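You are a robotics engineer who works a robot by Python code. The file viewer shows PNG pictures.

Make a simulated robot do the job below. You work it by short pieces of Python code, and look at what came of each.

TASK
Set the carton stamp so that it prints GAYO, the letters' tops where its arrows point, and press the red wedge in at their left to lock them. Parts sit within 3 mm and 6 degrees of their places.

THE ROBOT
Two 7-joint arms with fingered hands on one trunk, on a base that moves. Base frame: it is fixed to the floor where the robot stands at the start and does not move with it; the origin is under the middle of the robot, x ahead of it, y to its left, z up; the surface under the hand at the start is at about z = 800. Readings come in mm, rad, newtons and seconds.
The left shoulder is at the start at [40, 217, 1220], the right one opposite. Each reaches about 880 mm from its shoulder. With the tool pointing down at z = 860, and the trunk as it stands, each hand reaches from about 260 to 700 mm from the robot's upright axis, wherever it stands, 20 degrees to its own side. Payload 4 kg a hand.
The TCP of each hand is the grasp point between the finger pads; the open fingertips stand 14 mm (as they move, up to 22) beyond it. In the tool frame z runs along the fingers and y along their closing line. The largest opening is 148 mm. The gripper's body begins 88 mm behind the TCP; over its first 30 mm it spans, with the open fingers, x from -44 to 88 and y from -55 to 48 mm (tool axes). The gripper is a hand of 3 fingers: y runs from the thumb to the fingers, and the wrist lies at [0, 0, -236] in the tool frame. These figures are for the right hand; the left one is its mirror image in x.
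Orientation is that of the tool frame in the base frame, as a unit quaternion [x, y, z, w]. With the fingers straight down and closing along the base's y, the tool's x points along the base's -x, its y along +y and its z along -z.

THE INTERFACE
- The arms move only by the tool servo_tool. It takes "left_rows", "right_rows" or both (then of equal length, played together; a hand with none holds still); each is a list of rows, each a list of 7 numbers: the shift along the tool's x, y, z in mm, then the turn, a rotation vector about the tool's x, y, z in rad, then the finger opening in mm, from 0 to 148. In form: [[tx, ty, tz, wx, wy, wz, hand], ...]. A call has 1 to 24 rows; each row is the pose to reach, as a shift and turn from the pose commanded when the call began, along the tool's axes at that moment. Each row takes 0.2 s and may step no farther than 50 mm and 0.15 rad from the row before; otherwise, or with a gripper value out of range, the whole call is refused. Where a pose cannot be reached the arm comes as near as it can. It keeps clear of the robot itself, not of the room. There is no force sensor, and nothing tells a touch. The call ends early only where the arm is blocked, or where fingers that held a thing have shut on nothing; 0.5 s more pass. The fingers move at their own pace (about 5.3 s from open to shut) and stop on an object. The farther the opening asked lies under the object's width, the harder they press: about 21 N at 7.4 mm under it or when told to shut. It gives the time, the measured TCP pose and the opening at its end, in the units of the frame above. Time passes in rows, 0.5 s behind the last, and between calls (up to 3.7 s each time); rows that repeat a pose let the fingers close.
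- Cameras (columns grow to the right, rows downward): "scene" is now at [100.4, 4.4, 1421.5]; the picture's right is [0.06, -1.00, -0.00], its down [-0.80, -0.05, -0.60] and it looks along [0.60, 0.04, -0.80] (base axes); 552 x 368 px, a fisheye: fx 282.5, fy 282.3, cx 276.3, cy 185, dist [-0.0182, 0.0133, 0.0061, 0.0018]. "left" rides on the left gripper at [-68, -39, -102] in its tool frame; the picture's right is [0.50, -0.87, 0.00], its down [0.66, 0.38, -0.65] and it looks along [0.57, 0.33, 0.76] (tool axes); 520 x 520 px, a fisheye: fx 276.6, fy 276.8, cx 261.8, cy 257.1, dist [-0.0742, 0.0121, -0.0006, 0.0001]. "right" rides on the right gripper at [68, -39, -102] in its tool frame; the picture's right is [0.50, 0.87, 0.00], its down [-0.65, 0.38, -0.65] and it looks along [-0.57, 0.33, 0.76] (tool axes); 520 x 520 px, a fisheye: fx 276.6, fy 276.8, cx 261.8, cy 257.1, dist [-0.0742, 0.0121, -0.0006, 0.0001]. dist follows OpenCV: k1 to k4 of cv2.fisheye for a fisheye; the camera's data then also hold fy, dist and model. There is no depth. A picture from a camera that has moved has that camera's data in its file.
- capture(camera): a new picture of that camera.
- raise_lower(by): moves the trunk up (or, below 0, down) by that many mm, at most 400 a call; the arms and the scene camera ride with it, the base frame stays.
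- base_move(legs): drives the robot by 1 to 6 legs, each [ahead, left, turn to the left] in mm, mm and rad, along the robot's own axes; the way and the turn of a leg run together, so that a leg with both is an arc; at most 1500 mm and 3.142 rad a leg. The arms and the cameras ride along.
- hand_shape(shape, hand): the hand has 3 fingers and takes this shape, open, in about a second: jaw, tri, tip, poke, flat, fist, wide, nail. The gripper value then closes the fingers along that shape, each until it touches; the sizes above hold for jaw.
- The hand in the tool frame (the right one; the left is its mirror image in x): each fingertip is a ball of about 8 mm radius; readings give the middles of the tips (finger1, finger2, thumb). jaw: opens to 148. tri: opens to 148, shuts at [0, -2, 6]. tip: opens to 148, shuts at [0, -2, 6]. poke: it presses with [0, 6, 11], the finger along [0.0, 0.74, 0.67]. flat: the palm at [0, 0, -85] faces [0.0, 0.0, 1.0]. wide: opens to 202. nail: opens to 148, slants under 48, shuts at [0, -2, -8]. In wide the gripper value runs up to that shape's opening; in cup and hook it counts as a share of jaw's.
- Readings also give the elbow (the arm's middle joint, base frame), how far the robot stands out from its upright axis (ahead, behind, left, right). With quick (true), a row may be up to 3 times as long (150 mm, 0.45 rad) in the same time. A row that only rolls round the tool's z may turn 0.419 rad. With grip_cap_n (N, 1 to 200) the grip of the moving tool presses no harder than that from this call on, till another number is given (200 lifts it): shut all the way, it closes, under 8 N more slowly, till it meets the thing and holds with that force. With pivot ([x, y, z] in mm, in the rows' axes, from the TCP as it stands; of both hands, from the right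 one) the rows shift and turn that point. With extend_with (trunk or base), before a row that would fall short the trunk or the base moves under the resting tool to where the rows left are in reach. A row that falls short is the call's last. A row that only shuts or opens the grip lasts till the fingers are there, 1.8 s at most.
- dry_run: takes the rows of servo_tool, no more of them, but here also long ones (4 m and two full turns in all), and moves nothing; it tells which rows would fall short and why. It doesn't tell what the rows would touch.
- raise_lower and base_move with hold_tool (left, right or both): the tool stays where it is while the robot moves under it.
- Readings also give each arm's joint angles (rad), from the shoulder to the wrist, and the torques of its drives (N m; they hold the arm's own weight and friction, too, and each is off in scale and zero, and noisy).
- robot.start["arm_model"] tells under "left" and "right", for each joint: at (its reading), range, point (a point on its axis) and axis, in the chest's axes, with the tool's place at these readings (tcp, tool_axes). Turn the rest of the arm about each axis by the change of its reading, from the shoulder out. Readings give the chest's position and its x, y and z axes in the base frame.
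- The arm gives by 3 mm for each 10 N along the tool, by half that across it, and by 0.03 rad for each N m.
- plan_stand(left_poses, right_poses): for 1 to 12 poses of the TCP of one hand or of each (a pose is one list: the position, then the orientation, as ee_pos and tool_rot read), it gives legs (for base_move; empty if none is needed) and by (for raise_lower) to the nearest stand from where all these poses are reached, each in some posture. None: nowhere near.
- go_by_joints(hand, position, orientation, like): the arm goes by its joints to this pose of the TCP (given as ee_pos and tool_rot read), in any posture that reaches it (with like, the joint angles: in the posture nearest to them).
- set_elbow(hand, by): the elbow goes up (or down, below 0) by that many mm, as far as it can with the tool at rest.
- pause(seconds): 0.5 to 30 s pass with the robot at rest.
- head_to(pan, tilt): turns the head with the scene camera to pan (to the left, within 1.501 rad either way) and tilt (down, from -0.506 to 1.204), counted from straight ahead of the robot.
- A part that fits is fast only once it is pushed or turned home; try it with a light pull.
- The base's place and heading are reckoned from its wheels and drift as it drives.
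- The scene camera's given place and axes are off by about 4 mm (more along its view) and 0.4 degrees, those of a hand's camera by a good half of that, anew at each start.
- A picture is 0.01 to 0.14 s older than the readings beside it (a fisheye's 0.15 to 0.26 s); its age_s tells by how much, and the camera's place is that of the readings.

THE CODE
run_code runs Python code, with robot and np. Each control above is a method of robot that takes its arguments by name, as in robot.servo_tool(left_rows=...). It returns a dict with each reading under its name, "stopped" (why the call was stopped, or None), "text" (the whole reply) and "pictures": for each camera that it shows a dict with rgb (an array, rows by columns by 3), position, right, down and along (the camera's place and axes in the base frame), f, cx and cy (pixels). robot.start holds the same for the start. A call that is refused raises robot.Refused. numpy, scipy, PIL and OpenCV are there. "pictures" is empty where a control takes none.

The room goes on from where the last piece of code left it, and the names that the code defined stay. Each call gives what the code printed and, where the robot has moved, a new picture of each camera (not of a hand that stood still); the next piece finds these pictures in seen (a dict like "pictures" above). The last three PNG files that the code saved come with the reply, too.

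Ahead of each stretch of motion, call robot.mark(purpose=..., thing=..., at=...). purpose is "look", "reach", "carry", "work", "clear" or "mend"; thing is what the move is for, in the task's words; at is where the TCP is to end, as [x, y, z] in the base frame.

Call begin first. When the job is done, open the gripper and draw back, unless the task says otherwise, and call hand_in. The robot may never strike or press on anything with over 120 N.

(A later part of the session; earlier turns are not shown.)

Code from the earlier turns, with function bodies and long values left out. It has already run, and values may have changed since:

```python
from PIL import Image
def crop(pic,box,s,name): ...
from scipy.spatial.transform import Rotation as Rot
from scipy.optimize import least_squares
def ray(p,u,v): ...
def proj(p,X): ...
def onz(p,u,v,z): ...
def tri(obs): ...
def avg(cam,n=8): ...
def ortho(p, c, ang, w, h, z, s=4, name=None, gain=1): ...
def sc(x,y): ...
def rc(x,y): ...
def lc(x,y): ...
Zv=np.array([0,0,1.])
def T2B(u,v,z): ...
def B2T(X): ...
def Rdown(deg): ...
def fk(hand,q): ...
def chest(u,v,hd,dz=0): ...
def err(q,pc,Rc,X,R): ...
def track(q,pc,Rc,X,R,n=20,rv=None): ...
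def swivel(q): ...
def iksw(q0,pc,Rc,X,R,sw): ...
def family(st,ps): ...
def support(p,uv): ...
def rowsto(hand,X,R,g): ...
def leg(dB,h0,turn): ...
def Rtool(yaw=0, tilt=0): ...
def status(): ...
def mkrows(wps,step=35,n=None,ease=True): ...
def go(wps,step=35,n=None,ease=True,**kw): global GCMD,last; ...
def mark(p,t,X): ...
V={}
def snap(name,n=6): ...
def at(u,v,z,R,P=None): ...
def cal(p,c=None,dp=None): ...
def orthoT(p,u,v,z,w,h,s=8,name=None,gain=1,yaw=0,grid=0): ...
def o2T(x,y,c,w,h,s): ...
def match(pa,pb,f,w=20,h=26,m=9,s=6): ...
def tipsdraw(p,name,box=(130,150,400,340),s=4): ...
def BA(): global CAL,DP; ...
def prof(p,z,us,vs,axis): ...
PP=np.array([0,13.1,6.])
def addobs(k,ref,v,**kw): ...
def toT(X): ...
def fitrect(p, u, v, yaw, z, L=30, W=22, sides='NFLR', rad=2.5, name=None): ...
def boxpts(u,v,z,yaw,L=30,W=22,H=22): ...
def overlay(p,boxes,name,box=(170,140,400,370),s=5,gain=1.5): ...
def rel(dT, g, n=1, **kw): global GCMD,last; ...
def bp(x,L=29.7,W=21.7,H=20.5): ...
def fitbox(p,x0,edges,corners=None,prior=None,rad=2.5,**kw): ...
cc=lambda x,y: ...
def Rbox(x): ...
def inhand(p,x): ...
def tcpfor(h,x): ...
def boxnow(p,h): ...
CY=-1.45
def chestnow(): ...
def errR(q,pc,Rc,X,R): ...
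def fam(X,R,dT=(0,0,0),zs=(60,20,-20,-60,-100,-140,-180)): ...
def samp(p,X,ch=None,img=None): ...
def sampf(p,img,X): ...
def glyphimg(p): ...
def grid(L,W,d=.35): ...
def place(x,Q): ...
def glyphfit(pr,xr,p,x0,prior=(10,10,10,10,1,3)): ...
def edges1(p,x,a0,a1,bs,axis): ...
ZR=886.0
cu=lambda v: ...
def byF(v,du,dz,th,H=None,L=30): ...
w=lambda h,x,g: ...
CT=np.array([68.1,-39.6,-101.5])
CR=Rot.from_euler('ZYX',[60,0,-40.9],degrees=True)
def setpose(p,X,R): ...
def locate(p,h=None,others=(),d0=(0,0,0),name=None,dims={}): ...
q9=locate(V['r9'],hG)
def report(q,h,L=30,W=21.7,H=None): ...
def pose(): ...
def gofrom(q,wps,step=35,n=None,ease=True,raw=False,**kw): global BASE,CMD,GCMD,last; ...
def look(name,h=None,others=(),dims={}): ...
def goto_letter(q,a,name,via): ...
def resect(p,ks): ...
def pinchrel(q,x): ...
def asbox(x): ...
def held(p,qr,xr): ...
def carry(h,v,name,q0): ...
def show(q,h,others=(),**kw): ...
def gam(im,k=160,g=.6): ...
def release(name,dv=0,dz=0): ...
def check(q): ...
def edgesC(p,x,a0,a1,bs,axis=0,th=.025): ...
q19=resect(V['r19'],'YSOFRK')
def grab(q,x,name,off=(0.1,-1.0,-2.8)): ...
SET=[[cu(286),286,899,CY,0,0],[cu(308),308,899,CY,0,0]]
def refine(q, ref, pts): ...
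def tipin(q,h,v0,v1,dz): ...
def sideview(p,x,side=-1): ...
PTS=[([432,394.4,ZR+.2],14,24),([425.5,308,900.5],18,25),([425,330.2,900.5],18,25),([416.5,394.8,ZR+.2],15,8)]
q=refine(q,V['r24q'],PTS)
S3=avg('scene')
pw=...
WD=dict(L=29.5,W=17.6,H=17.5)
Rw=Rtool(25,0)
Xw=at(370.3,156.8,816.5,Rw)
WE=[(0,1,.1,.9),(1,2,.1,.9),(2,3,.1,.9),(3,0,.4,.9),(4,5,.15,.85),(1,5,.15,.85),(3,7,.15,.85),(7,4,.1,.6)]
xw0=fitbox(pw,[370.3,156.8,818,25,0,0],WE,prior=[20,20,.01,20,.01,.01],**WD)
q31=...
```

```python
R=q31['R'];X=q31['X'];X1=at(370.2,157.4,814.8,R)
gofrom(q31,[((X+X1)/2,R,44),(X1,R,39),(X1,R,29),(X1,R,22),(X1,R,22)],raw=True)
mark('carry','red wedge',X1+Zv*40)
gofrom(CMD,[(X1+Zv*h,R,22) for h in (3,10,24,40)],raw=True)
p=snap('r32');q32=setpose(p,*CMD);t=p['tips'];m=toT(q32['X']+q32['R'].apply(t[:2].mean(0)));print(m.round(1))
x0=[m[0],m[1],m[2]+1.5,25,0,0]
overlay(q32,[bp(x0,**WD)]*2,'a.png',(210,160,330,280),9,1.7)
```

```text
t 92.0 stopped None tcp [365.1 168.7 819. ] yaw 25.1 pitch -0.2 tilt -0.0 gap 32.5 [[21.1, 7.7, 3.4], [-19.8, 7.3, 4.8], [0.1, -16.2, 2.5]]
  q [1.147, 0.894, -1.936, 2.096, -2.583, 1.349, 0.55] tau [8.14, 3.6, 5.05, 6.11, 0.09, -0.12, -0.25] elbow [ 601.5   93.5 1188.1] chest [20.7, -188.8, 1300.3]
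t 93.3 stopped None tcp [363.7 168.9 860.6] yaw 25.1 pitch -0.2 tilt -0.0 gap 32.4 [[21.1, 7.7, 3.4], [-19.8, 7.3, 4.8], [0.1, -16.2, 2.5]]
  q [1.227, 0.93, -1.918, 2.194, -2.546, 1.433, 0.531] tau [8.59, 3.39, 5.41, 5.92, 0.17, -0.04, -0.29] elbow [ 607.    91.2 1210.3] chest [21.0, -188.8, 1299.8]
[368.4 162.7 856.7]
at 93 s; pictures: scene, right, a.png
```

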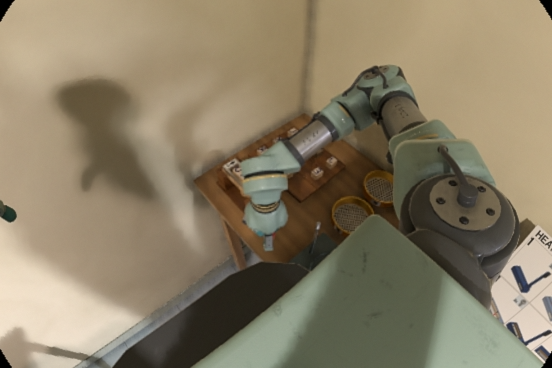

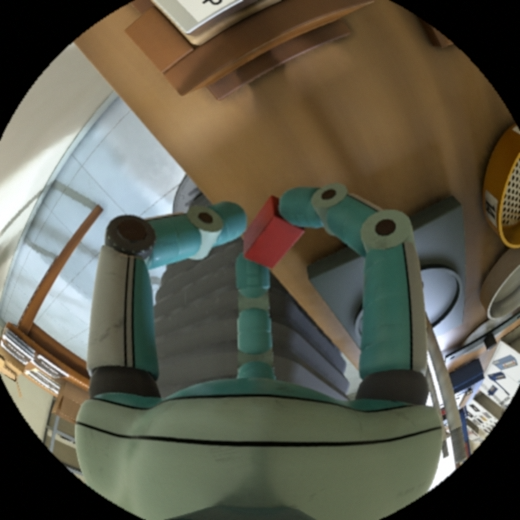

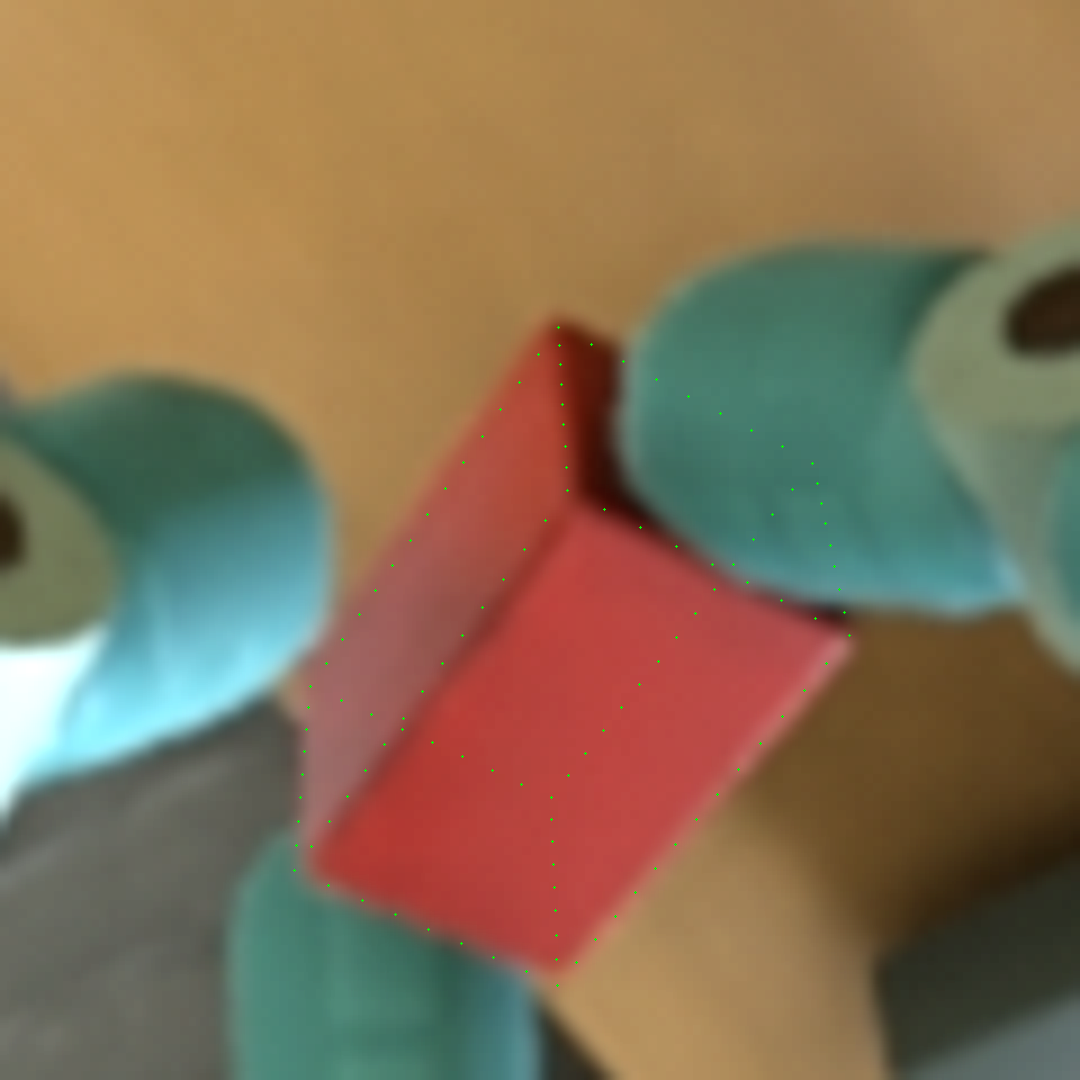

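```python
WD=dict(L=29.2,W=17.5,H=17.6)
WE2=[(0,1,.05,.3),(1,2,.1,.9),(2,3,.1,.9),(3,0,.1,.9),(0,4,.1,.9),(3,7,.3,.85),(7,4,.3,.95)]
fitbox(q31,[370.3,157,816.5,25,0,0],WE2,prior=[20,20,5,20,10,10],**WD)
xh=fitbox(q32,x0,WE2,prior=[20,20,5,20,10,10],**WD)
hW=inhand(q32,xh)
overlay(q32,[bp(xh,**WD)]*2,'c.png',(210,160,330,280),9,1.7)
```

```text
box u,v,z,yaw,pitch,roll [371.  157.9 817.9  26.4  -1.3   2.5] sd [0.1 0.2 0.3 0.3 0.5 0.3] rms 0.49 104
box u,v,z,yaw,pitch,roll [369.2 163.5 860.1  23.3  -1.7   4.9] sd [0.2 0.3 0.4 0.3 0.4 0.4] rms 0.55 114
at 93 s; pictures: c.png
```

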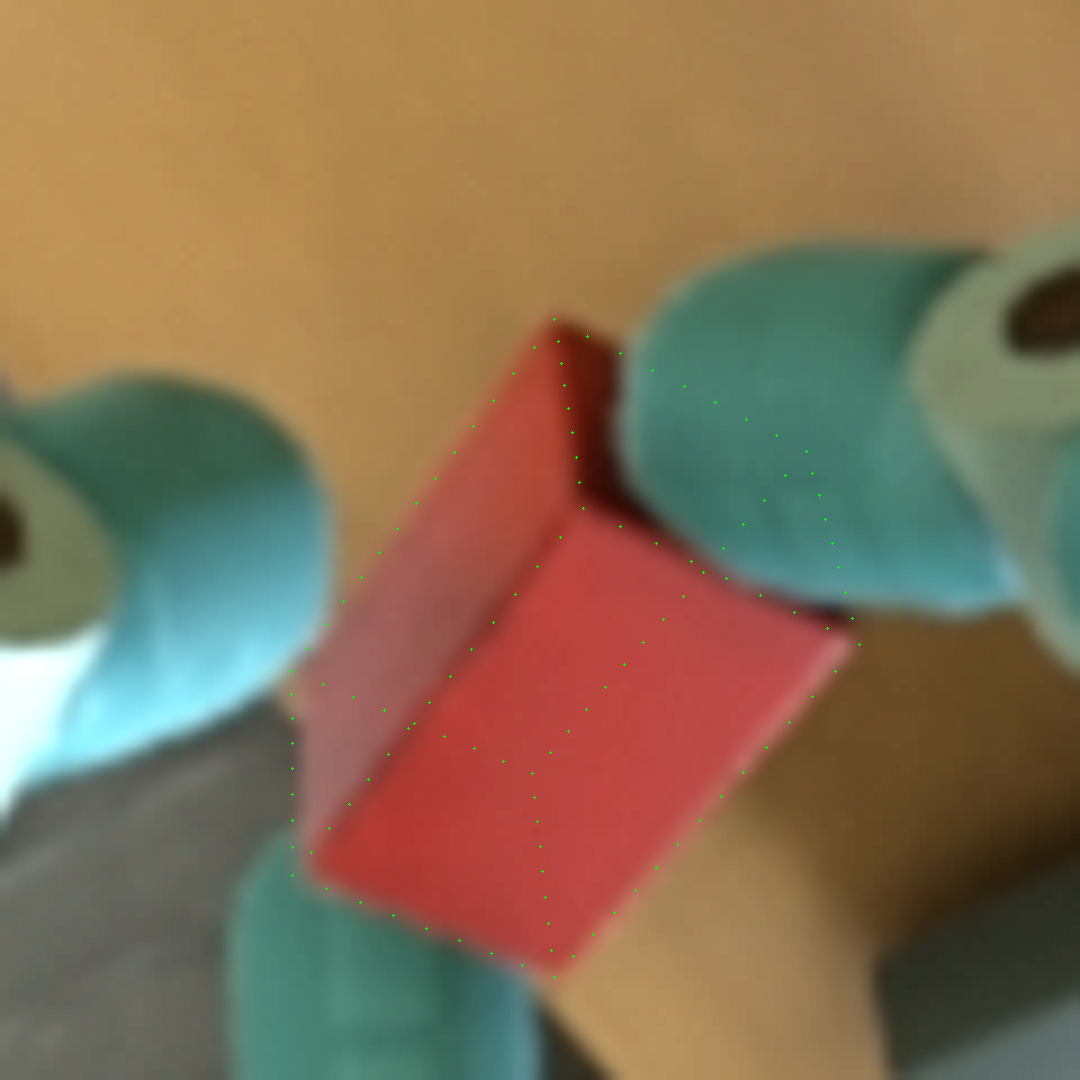

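```python
hW=inhand(q32,[368.8,163.0,859.3,23.2,-.4,2.6])
VW=373.4
mark('carry','red wedge',tcpfor(hW,[cu(VW),VW,900,CY,0,0])[0])
if gofrom(q32,[w(hW,[378,180,935,18,0,1],22),w(hW,[410,300,950,5,0,0],22),w(hW,[cu(VW),VW-3,938,CY,0,0],22),w(hW,[cu(VW),VW+.5,921,CY,0,0],22)],step=22):
    q=look('r33',hW,SET,WD);q=refine(q,V['r29q'],PTS+[([427,352.4,900.5],18,25)]);report(q,hW,**WD)
    fitbox(q,boxnow(q,hW),WE2,prior=[20,20,5,20,10,10],**WD);show(q,hW,**WD);print(B2T(cal(q)['position']))
```

```text
t 96.7 stopped None tcp [427.7 382.1 919.4] yaw 0.5 pitch -0.9 tilt -2.5 gap 32.4 [[21.1, 7.7, 3.4], [-19.8, 7.3, 4.8], [0.1, -16.2, 2.5]]
  q [1.398, 0.735, -1.745, 1.356, -2.047, 1.525, 0.15] tau [12.56, 1.78, 6.49, 3.32, 0.04, -0.19, -0.22] elbow [ 559.5  154.2 1242.9] chest [22.8, -188.5, 1299.4]
locate shift [-2.52 -1.29 -7.5 ] [-0.   -0.   -0.01] n 59 med res 0.1
located - commanded [-2.72 -0.18 -9.96] [ 0.16  0.16 -0.06]
refine 1 [-0.66  0.26  0.26] [-0.  0.]
box [425.12 373.98 911.28  -1.51   0.17   0.16] bottom corners in stamp axes (FL,FR,NR,NL) [[11.2, 53.3, 7.7], [11.1, 35.8, 7.6], [-18.1, 35.8, 7.7], [-18.0, 53.3, 7.7]]
box u,v,z,yaw,pitch,roll [424.6 373.2 910.3  -1.2  -1.2   4.9] sd [0.3 0.2 0.4 0.3 0.5 0.3] rms 0.73 109
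[ 495.8  425.5 1014. ]
at 97 s; pictures: scene, right, a.png, b.png
```

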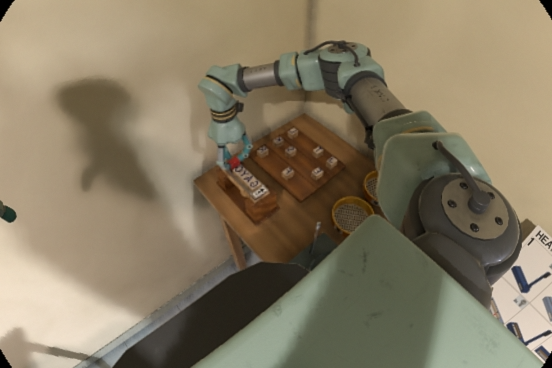

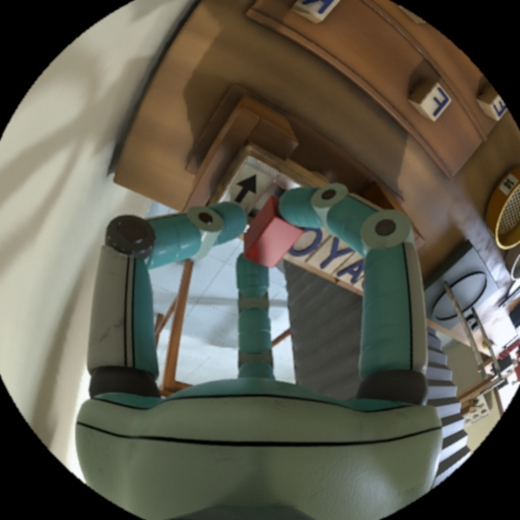

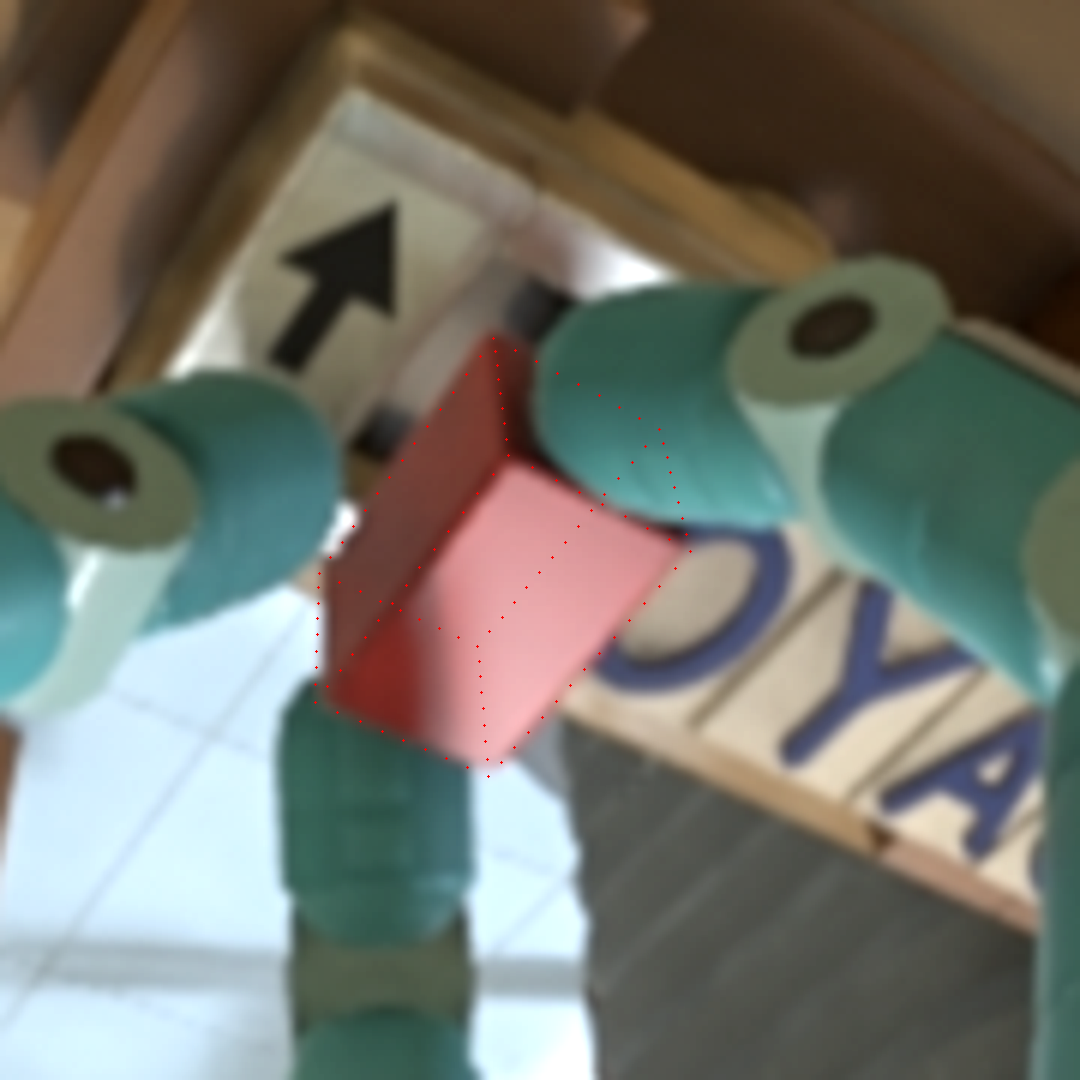

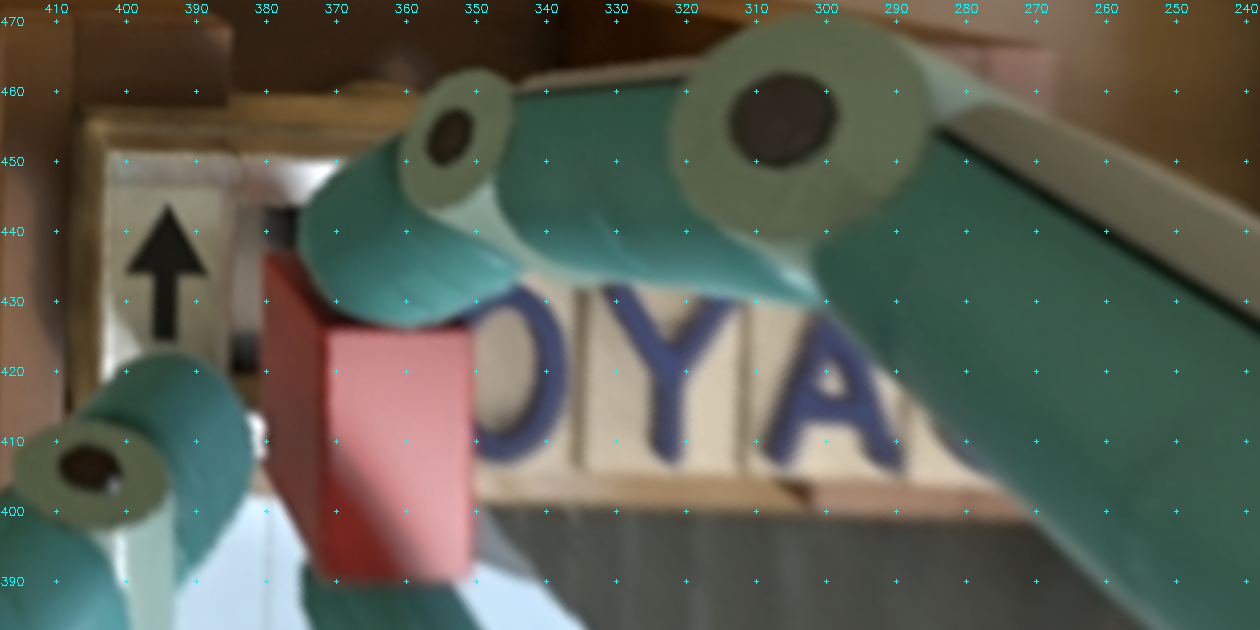

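```python
def raw(p):
    M=Rot.from_matrix(np.stack([p['right'],p['down'],p['along']],1))*CR.inv()
    R=Rot.from_rotvec((M*p['R'].inv()).as_rotvec()/2)*p['R'];return setpose(p,(p['X']+p['position']-R.apply(CT))/2+T2B(.5,-.3,-1),R)
def refine2(q,pts,m=5):
    for it in range(2):
        ob=[]
        for ref,f,w_,h_ in pts:
            uv,mx,d=match(ref,q,np.array(f,float),w=w_,h=h_,m=m if it==0 else 2,s=10)
            if mx>.75: ob.append((T2B(*f),uv))
        mk=lambda d:setpose(q,q['X']+d,q['R'])
        s=least_squares(lambda d:np.r_[np.concatenate([(proj(cal(mk(d)),X)-uv)/.4 for X,uv in ob]),d/2.5],np.zeros(3),loss='soft_l1')
        print('refine',len(ob),toT(s.x).round(2),(s.fun[:-3]*.4).round(1));q=mk(s.x)
    return q
r29=V['r29q']
P2=[(r29,[436.5,394.3,ZR+.2],14,18),(r29,[423,330,900.5],14,20),(r29,[422,309,900.5],16,18),(V['r18q'],[565,298.8,830],18,25)]
q=refine2(raw(V['r33']),P2);report(q,hW,**WD);print(toT(q['X']-CMD[0]).round(1))
xf=fitbox(q,boxnow(q,hW),WE2,prior=[20,20,5,20,10,10],**WD);show(q,hW,**WD)
crop(avg('scene',12),(205,130,285,210),12,'c.png')
```

```text
refine 4 [-0.44  0.83  1.09] [ 0.1 -0.6 -1.5  0.  -0.   0.1  0.7  0.7]
refine 4 [ 0.03  0.01 -0.01] [ 0.1 -0.4 -1.4  0.  -0.   0.   0.7  0.7]
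box [428.4  375.55 918.6   -1.5    0.17   0.16] bottom corners in stamp axes (FL,FR,NR,NL) [[14.4, 54.9, 15.0], [14.4, 37.4, 14.9], [-14.8, 37.5, 15.0], [-14.8, 55.0, 15.1]]
[-0.1  1.6 -2.4]
box u,v,z,yaw,pitch,roll [427.9 374.8 917.6  -1.2  -1.2   4.9] sd [0.3 0.2 0.4 0.3 0.5 0.3] rms 0.73 109
at 99 s; pictures: a.png, b.png, c.png
```

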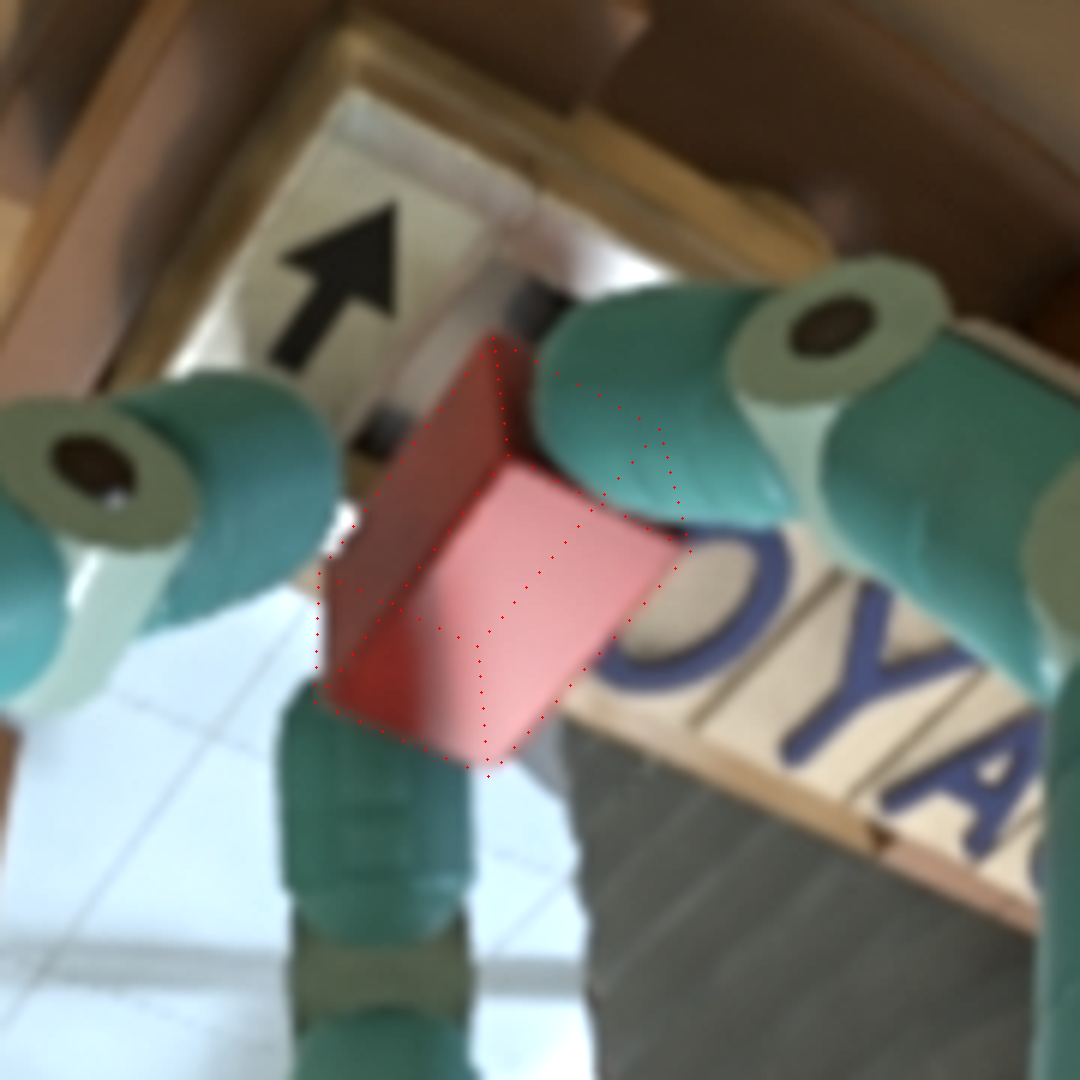

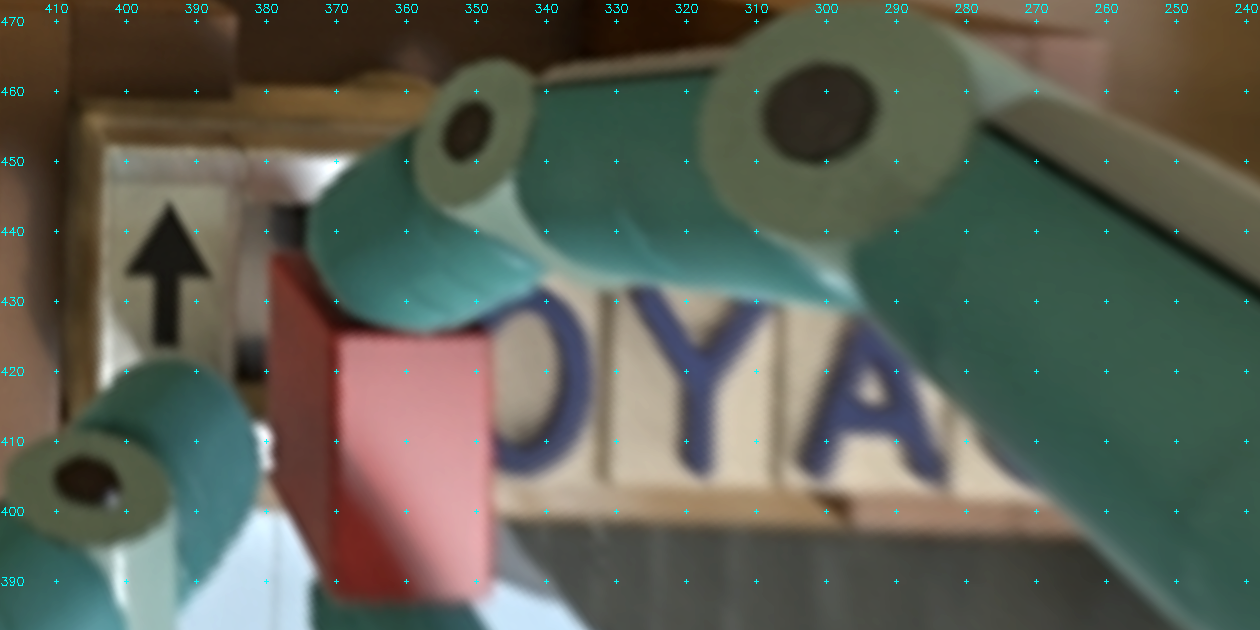

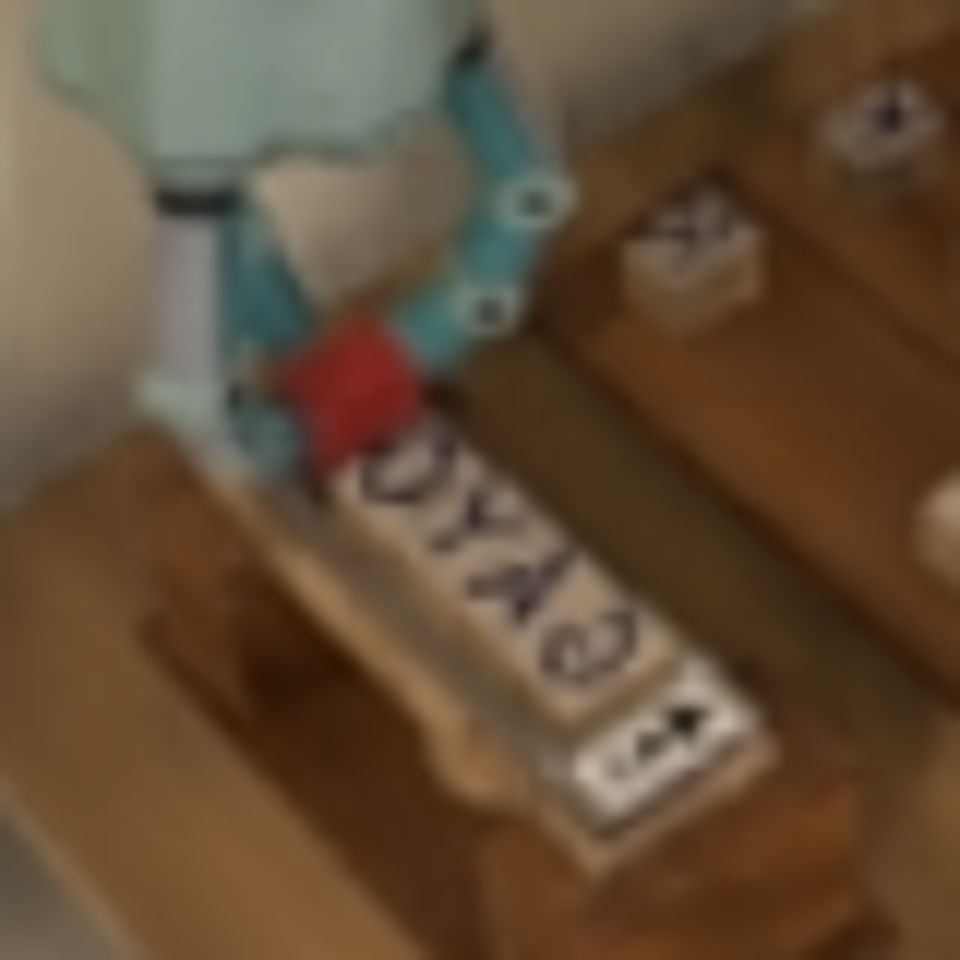

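```python
if gofrom(q,[w(hW,[cu(VW),VW+.4,915,CY,0,0],22),w(hW,[cu(VW),VW,910,CY,0,0],22),w(hW,[cu(VW),VW-.2,905.5,CY,0,0],22)],raw=True):
    p=snap('r34');q=refine2(raw(p),P2);report(q,hW,**WD);print(toT(q['X']-CMD[0]).round(1),B2T(cal(q)['position']))
    xf=fitbox(q,boxnow(q,hW),WE2,prior=[20,20,5,20,10,10],**WD);show(q,hW,**WD)
    Image.fromarray(gam(orthoT(cal(q),428,375,ZR,66,60,16,None,1,grid=5),220,.7)).save('c.png')
```

```text
t 102.0 stopped None tcp [426.7 380.1 907.8] yaw 0.5 pitch -0.7 tilt -2.9 gap 32.4 [[21.1, 7.7, 3.4], [-19.8, 7.3, 4.8], [0.1, -16.2, 2.5]]
  q [1.375, 0.724, -1.749, 1.339, -2.053, 1.51, 0.155] tau [12.28, 1.25, 6.35, 2.72, 0.08, -0.2, -0.21] elbow [ 557.6  154.9 1237.1] chest [22.7, -188.6, 1299.4]
refine 4 [-0.01  1.74  1.21] [ 0.2 -0.9 -2.1  0.2 -0.1 -0.   0.8  0.3]
refine 4 [0.04 0.06 0.03] [ 0.2 -0.8 -2.1  0.2 -0.1 -0.   0.8  0.4]
box [428.52 374.15 906.1   -1.58  -0.06  -0.25] bottom corners in stamp axes (FL,FR,NR,NL) [[14.6, 53.4, 2.5], [14.6, 35.9, 2.6], [-14.6, 36.0, 2.5], [-14.6, 53.5, 2.4]]
[0.  1.  0.6] [ 498.8  426.3 1008.7]
box u,v,z,yaw,pitch,roll [428.  373.3 905.   -1.   -0.9   5. ] sd [0.3 0.2 0.4 0.3 0.4 0.3] rms 0.47 104
at 102 s; pictures: scene, right, a.png, b.png, c.png
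```

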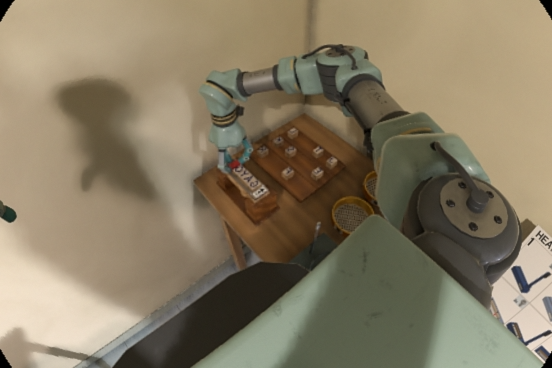

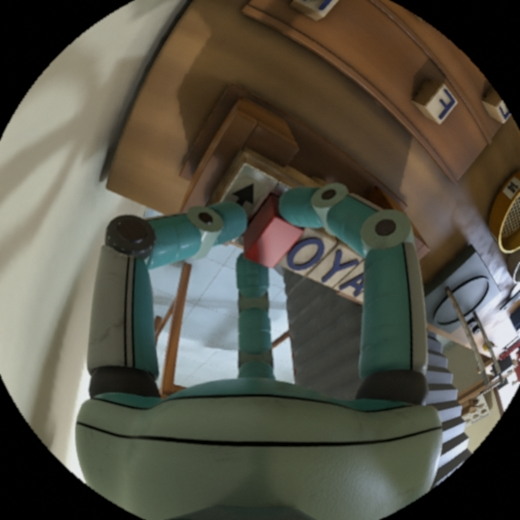

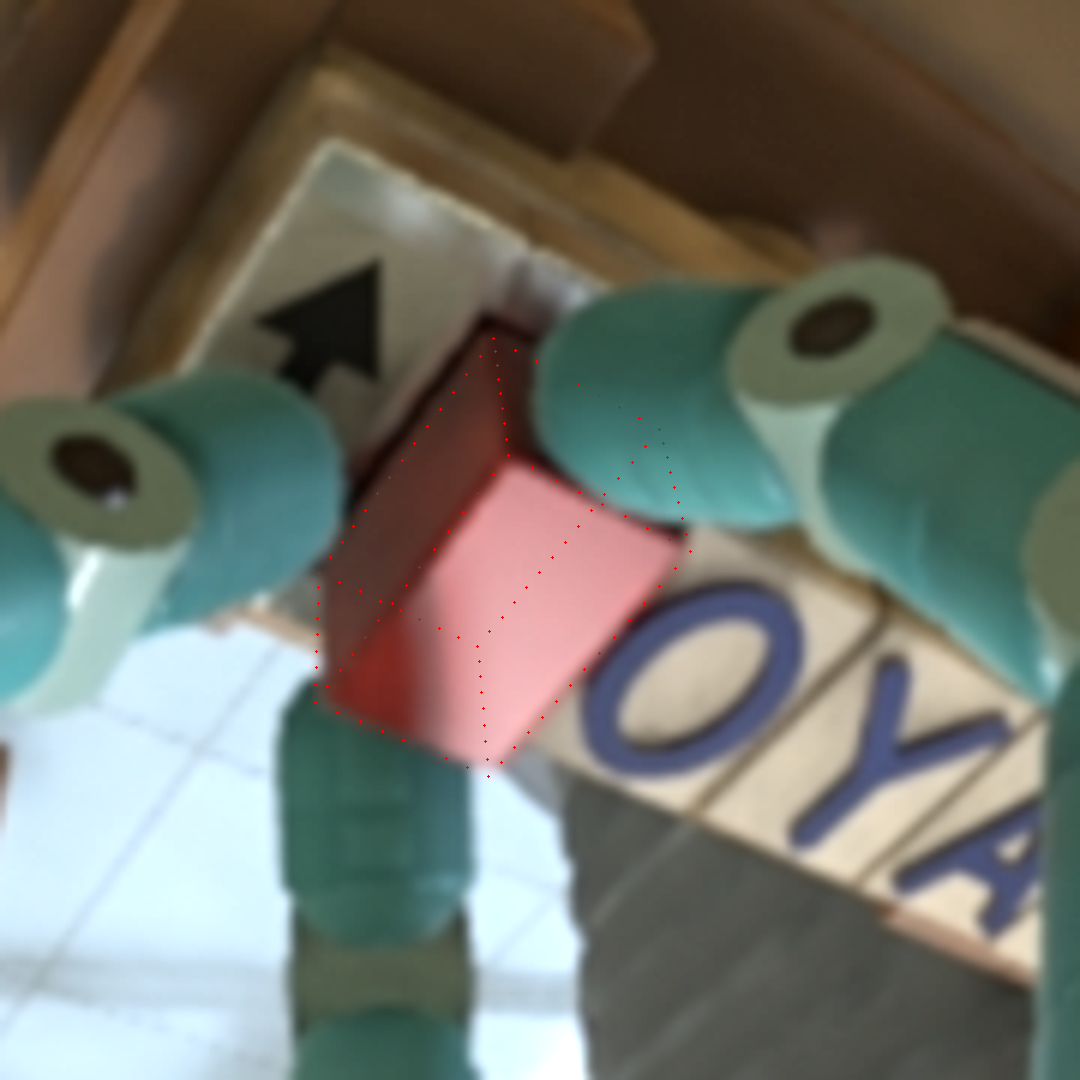

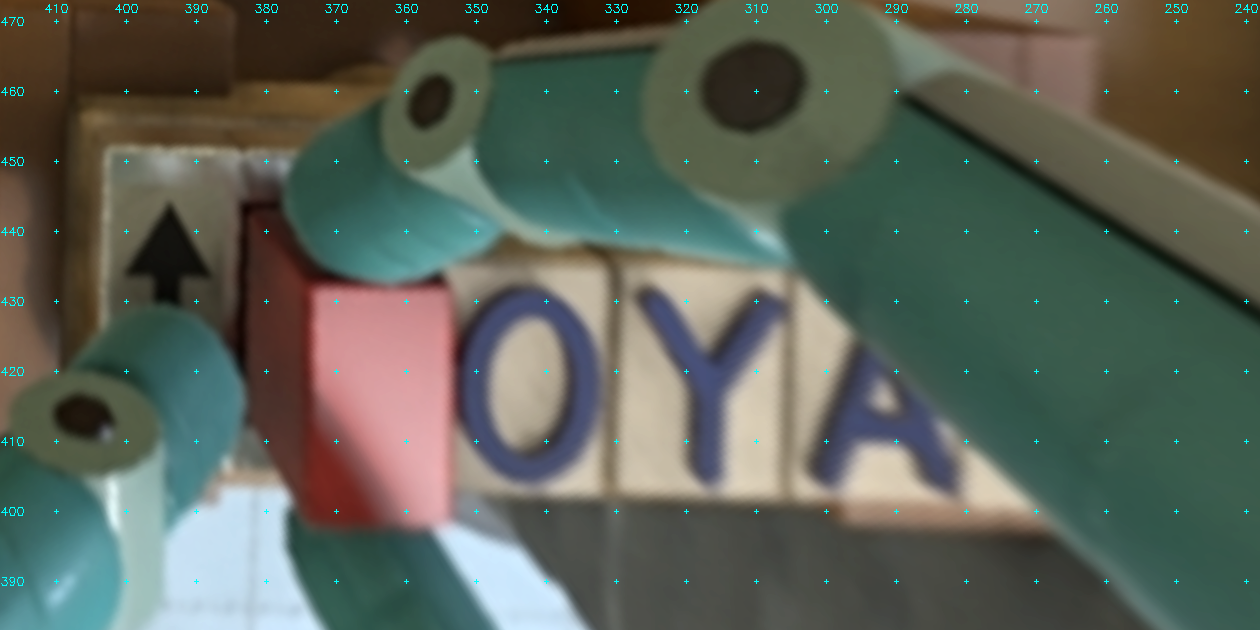

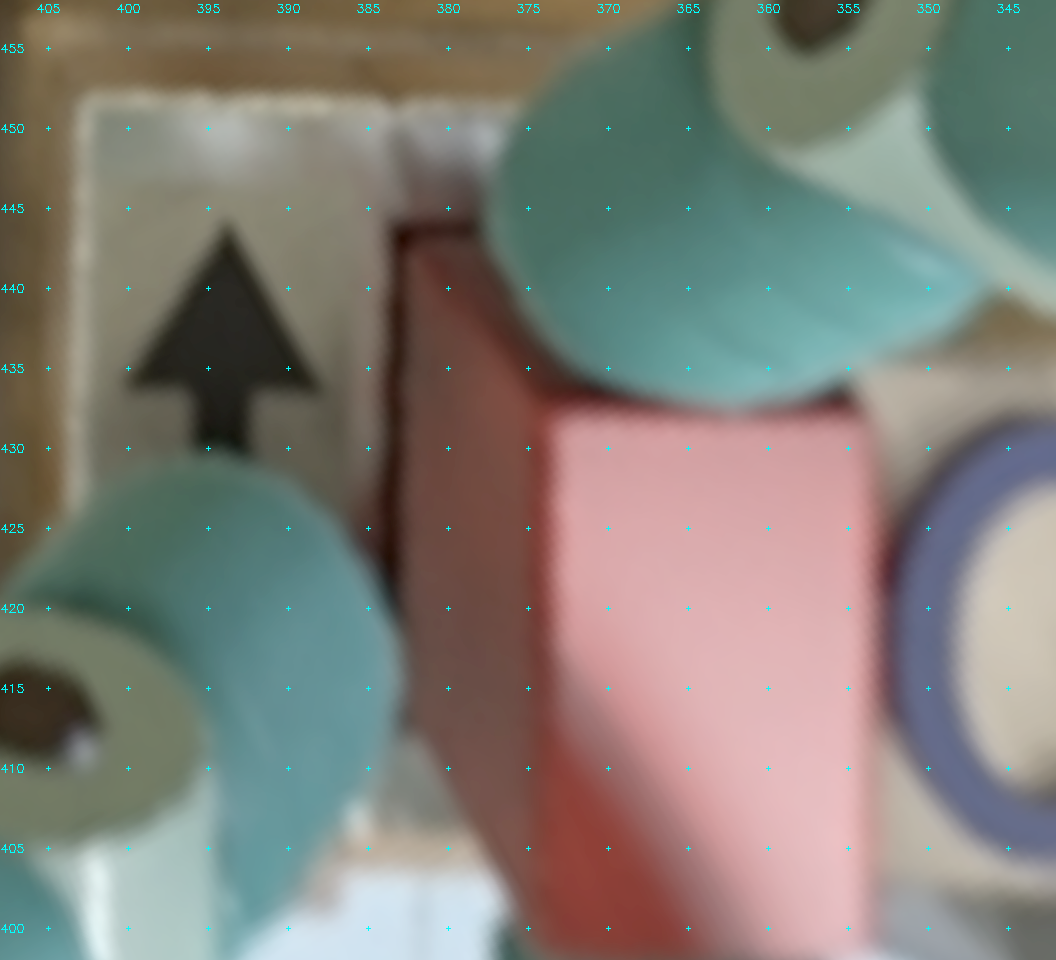

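```python
x=boxnow(q,hW);hW=inhand(q,[x[0]-.2,x[1]-.4,x[2]-.5,-1.4,-.3,2.0])
x=boxnow(q,hW);print(x.round(2))
tg=lambda z:w(hW,[x[0]-.6,x[1]-.6,z,CY,0,0],22)
if gofrom(q,[tg(905),tg(903),tg(900.8),tg(899)],raw=True):
    p=snap('r35');q=refine2(raw(p),[(r29,[438.5,394.3,ZR+.2],14,12)]+P2[1:]);report(q,hW,**WD);print(toT(q['X']-CMD[0]).round(1),B2T(cal(q)['position']))
    xf=fitbox(q,boxnow(q,hW),WE2[:4]+[(0,4,.1,.6),(3,7,.1,.6)],prior=[20,20,5,20,10,10],**WD);show(q,hW,**WD)
    Image.fromarray(gam(orthoT(cal(q),428,375,ZR,66,60,16,None,1,grid=5),220,.7)).save('c.png')
```

```text
[428.32 373.75 905.6   -1.4   -0.3    2.  ]
t 105.1 stopped None tcp [426.4 379.6 903.7] yaw 0.3 pitch -0.8 tilt -4.6 gap 32.5 [[21.1, 7.7, 3.4], [-19.8, 7.3, 4.8], [0.1, -16.2, 2.5]]
  q [1.37, 0.703, -1.754, 1.288, -2.026, 1.529, 0.112] tau [11.18, 0.88, 5.29, 2.77, 0.13, -0.32, -0.29] elbow [ 551.3  161.3 1235.5] chest [22.1, -188.6, 1299.2]
refine 4 [-0.57  1.43  0.18] [ 0.2 -1.  -2.3  0.3 -0.1 -0.   0.6  0.4]
refine 4 [0.11 0.02 0.07] [ 0.1 -1.  -2.5  0.3 -0.  -0.1  0.5  0.5]
box [428.14 373.12 901.15  -1.43  -0.19   0.25] bottom corners in stamp axes (FL,FR,NR,NL) [[14.3, 52.6, -2.4], [14.3, 35.1, -2.4], [-14.9, 35.0, -2.5], [-14.9, 52.5, -2.5]]
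[ 0.4 -0.   2.2] [ 499.   428.7 1002.4]
box u,v,z,yaw,pitch,roll [426.8 372.1 899.3  -2.2   0.7   3.4] sd [0.7 0.5 0.9 0.4 0.6 0.8] rms 0.43 80
at 105 s; pictures: scene, right, a.png, b.png, c.png
```

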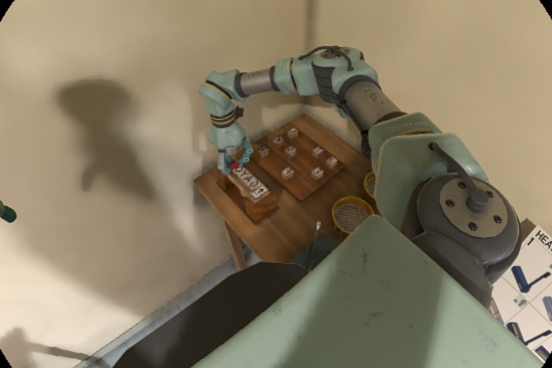

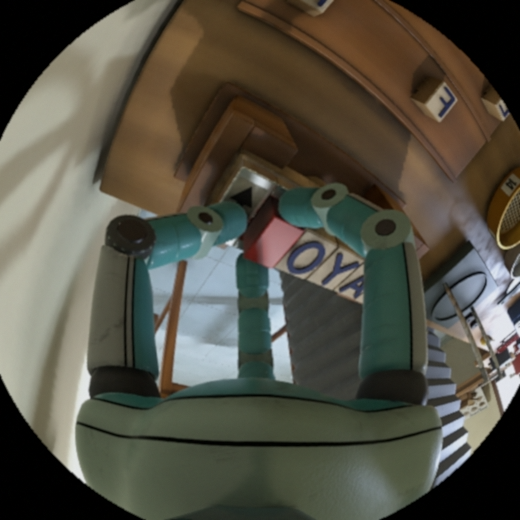

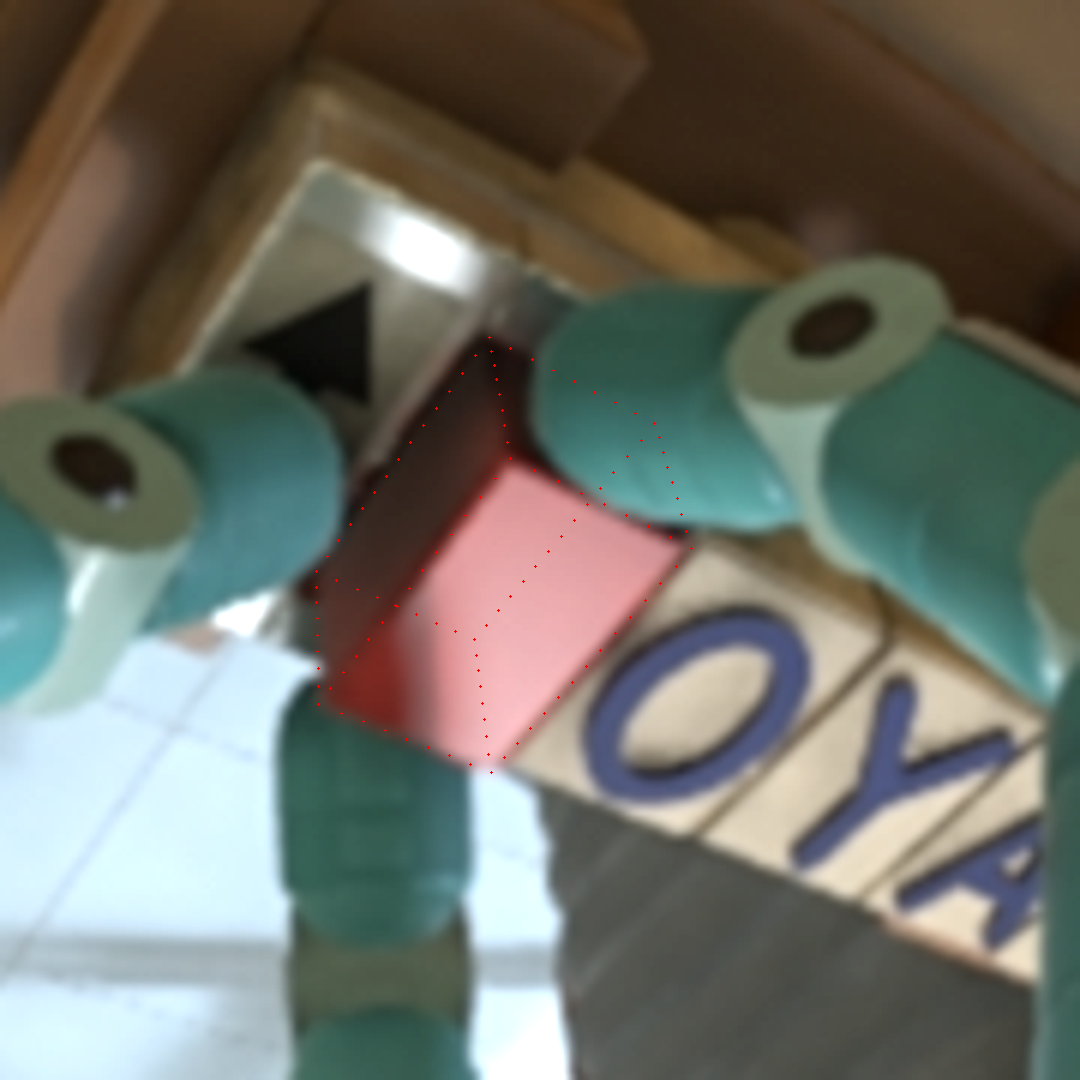

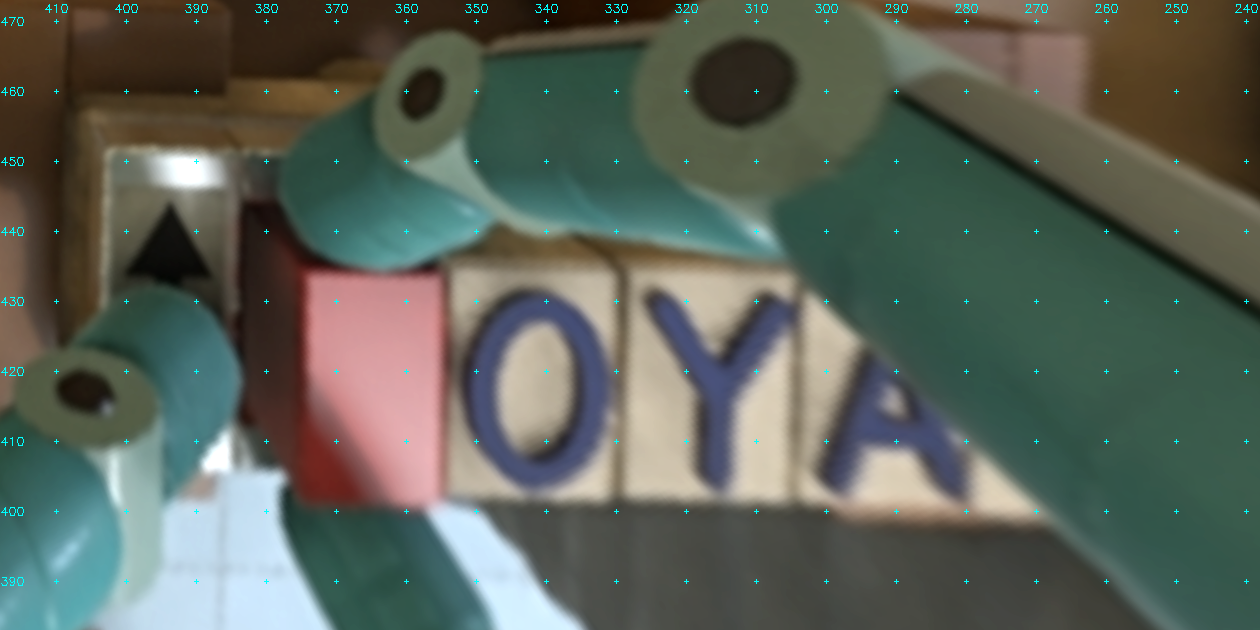

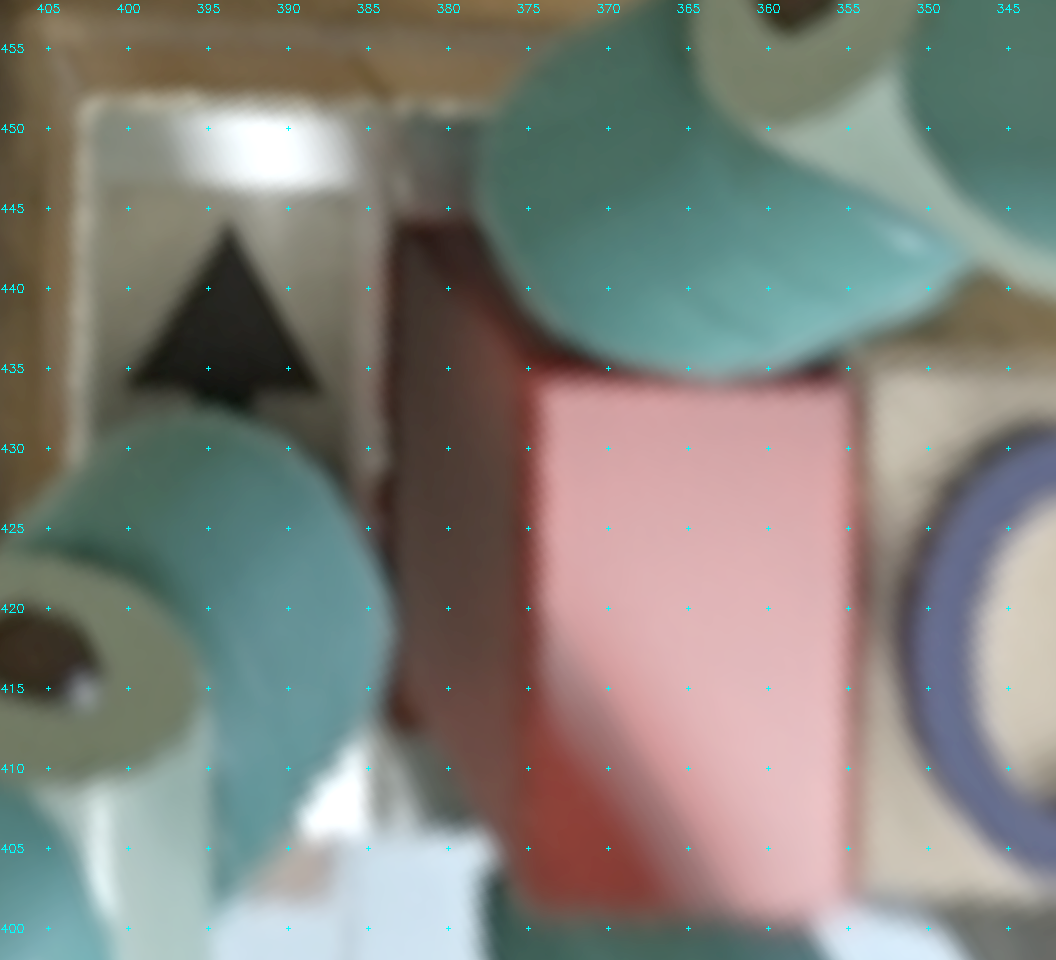

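```python
X,R=CMD
mark('clear','red wedge',X+Zv*24)
gofrom(CMD,[(X,R,36),(X+T2B(0,1,1),R,41),(X+T2B(0,1,6),R,44),(X+T2B(0,0,15),R,44),(X+T2B(0,0,24),R,44)],raw=True)
p=snap('r36');q=refine2(raw(p),P2+[(r29,[425,352.4,900.5],18,22)]);print(toT(q['X']-CMD[0]).round(1),B2T(cal(q)['position']));V['r36q']=q
overlay(q,[bp([cu(VW),VW,894.3,CY,0,0],L=29.2,W=17.5,H=8.3)]*2,'a.png',(200,130,340,270),8,1.4)
Image.fromarray(gam(orthoT(cal(q),428,368,ZR,80,60,14,None,1,grid=5),220,.7)).save('b.png')
crop(avg('scene',12),(205,130,285,210),12,'c.png')
```

```text
t 106.9 stopped None tcp [428.1 379.  926. ] yaw 0.3 pitch -0.8 tilt -4.6 gap 43.4 [[25.7, 14.9, 5.9], [-25.8, 15.8, 5.9], [0.0, -29.7, 6.2]]
  q [1.414, 0.723, -1.758, 1.326, -2.023, 1.569, 0.108] tau [12.98, 0.87, 6.23, 2.58, 0.16, 0.01, -0.26] elbow [ 555.3  156.1 1250.7] chest [22.8, -188.5, 1300.6]
refine 5 [-0.79  1.78  0.01] [-0.  -0.  -0.7 -0.2  0.3  0.1  0.6  0.5 -0.1 -0.2]
refine 5 [ 0.02 -0.    0.03] [-0.  -0.  -0.7 -0.2  0.3  0.1  0.5  0.5 -0.1 -0.2]
[ 2.  -0.1  0.4] [ 500.5  428.7 1024.6]
at 107 s; pictures: scene, right, a.png, b.png, c.png
```

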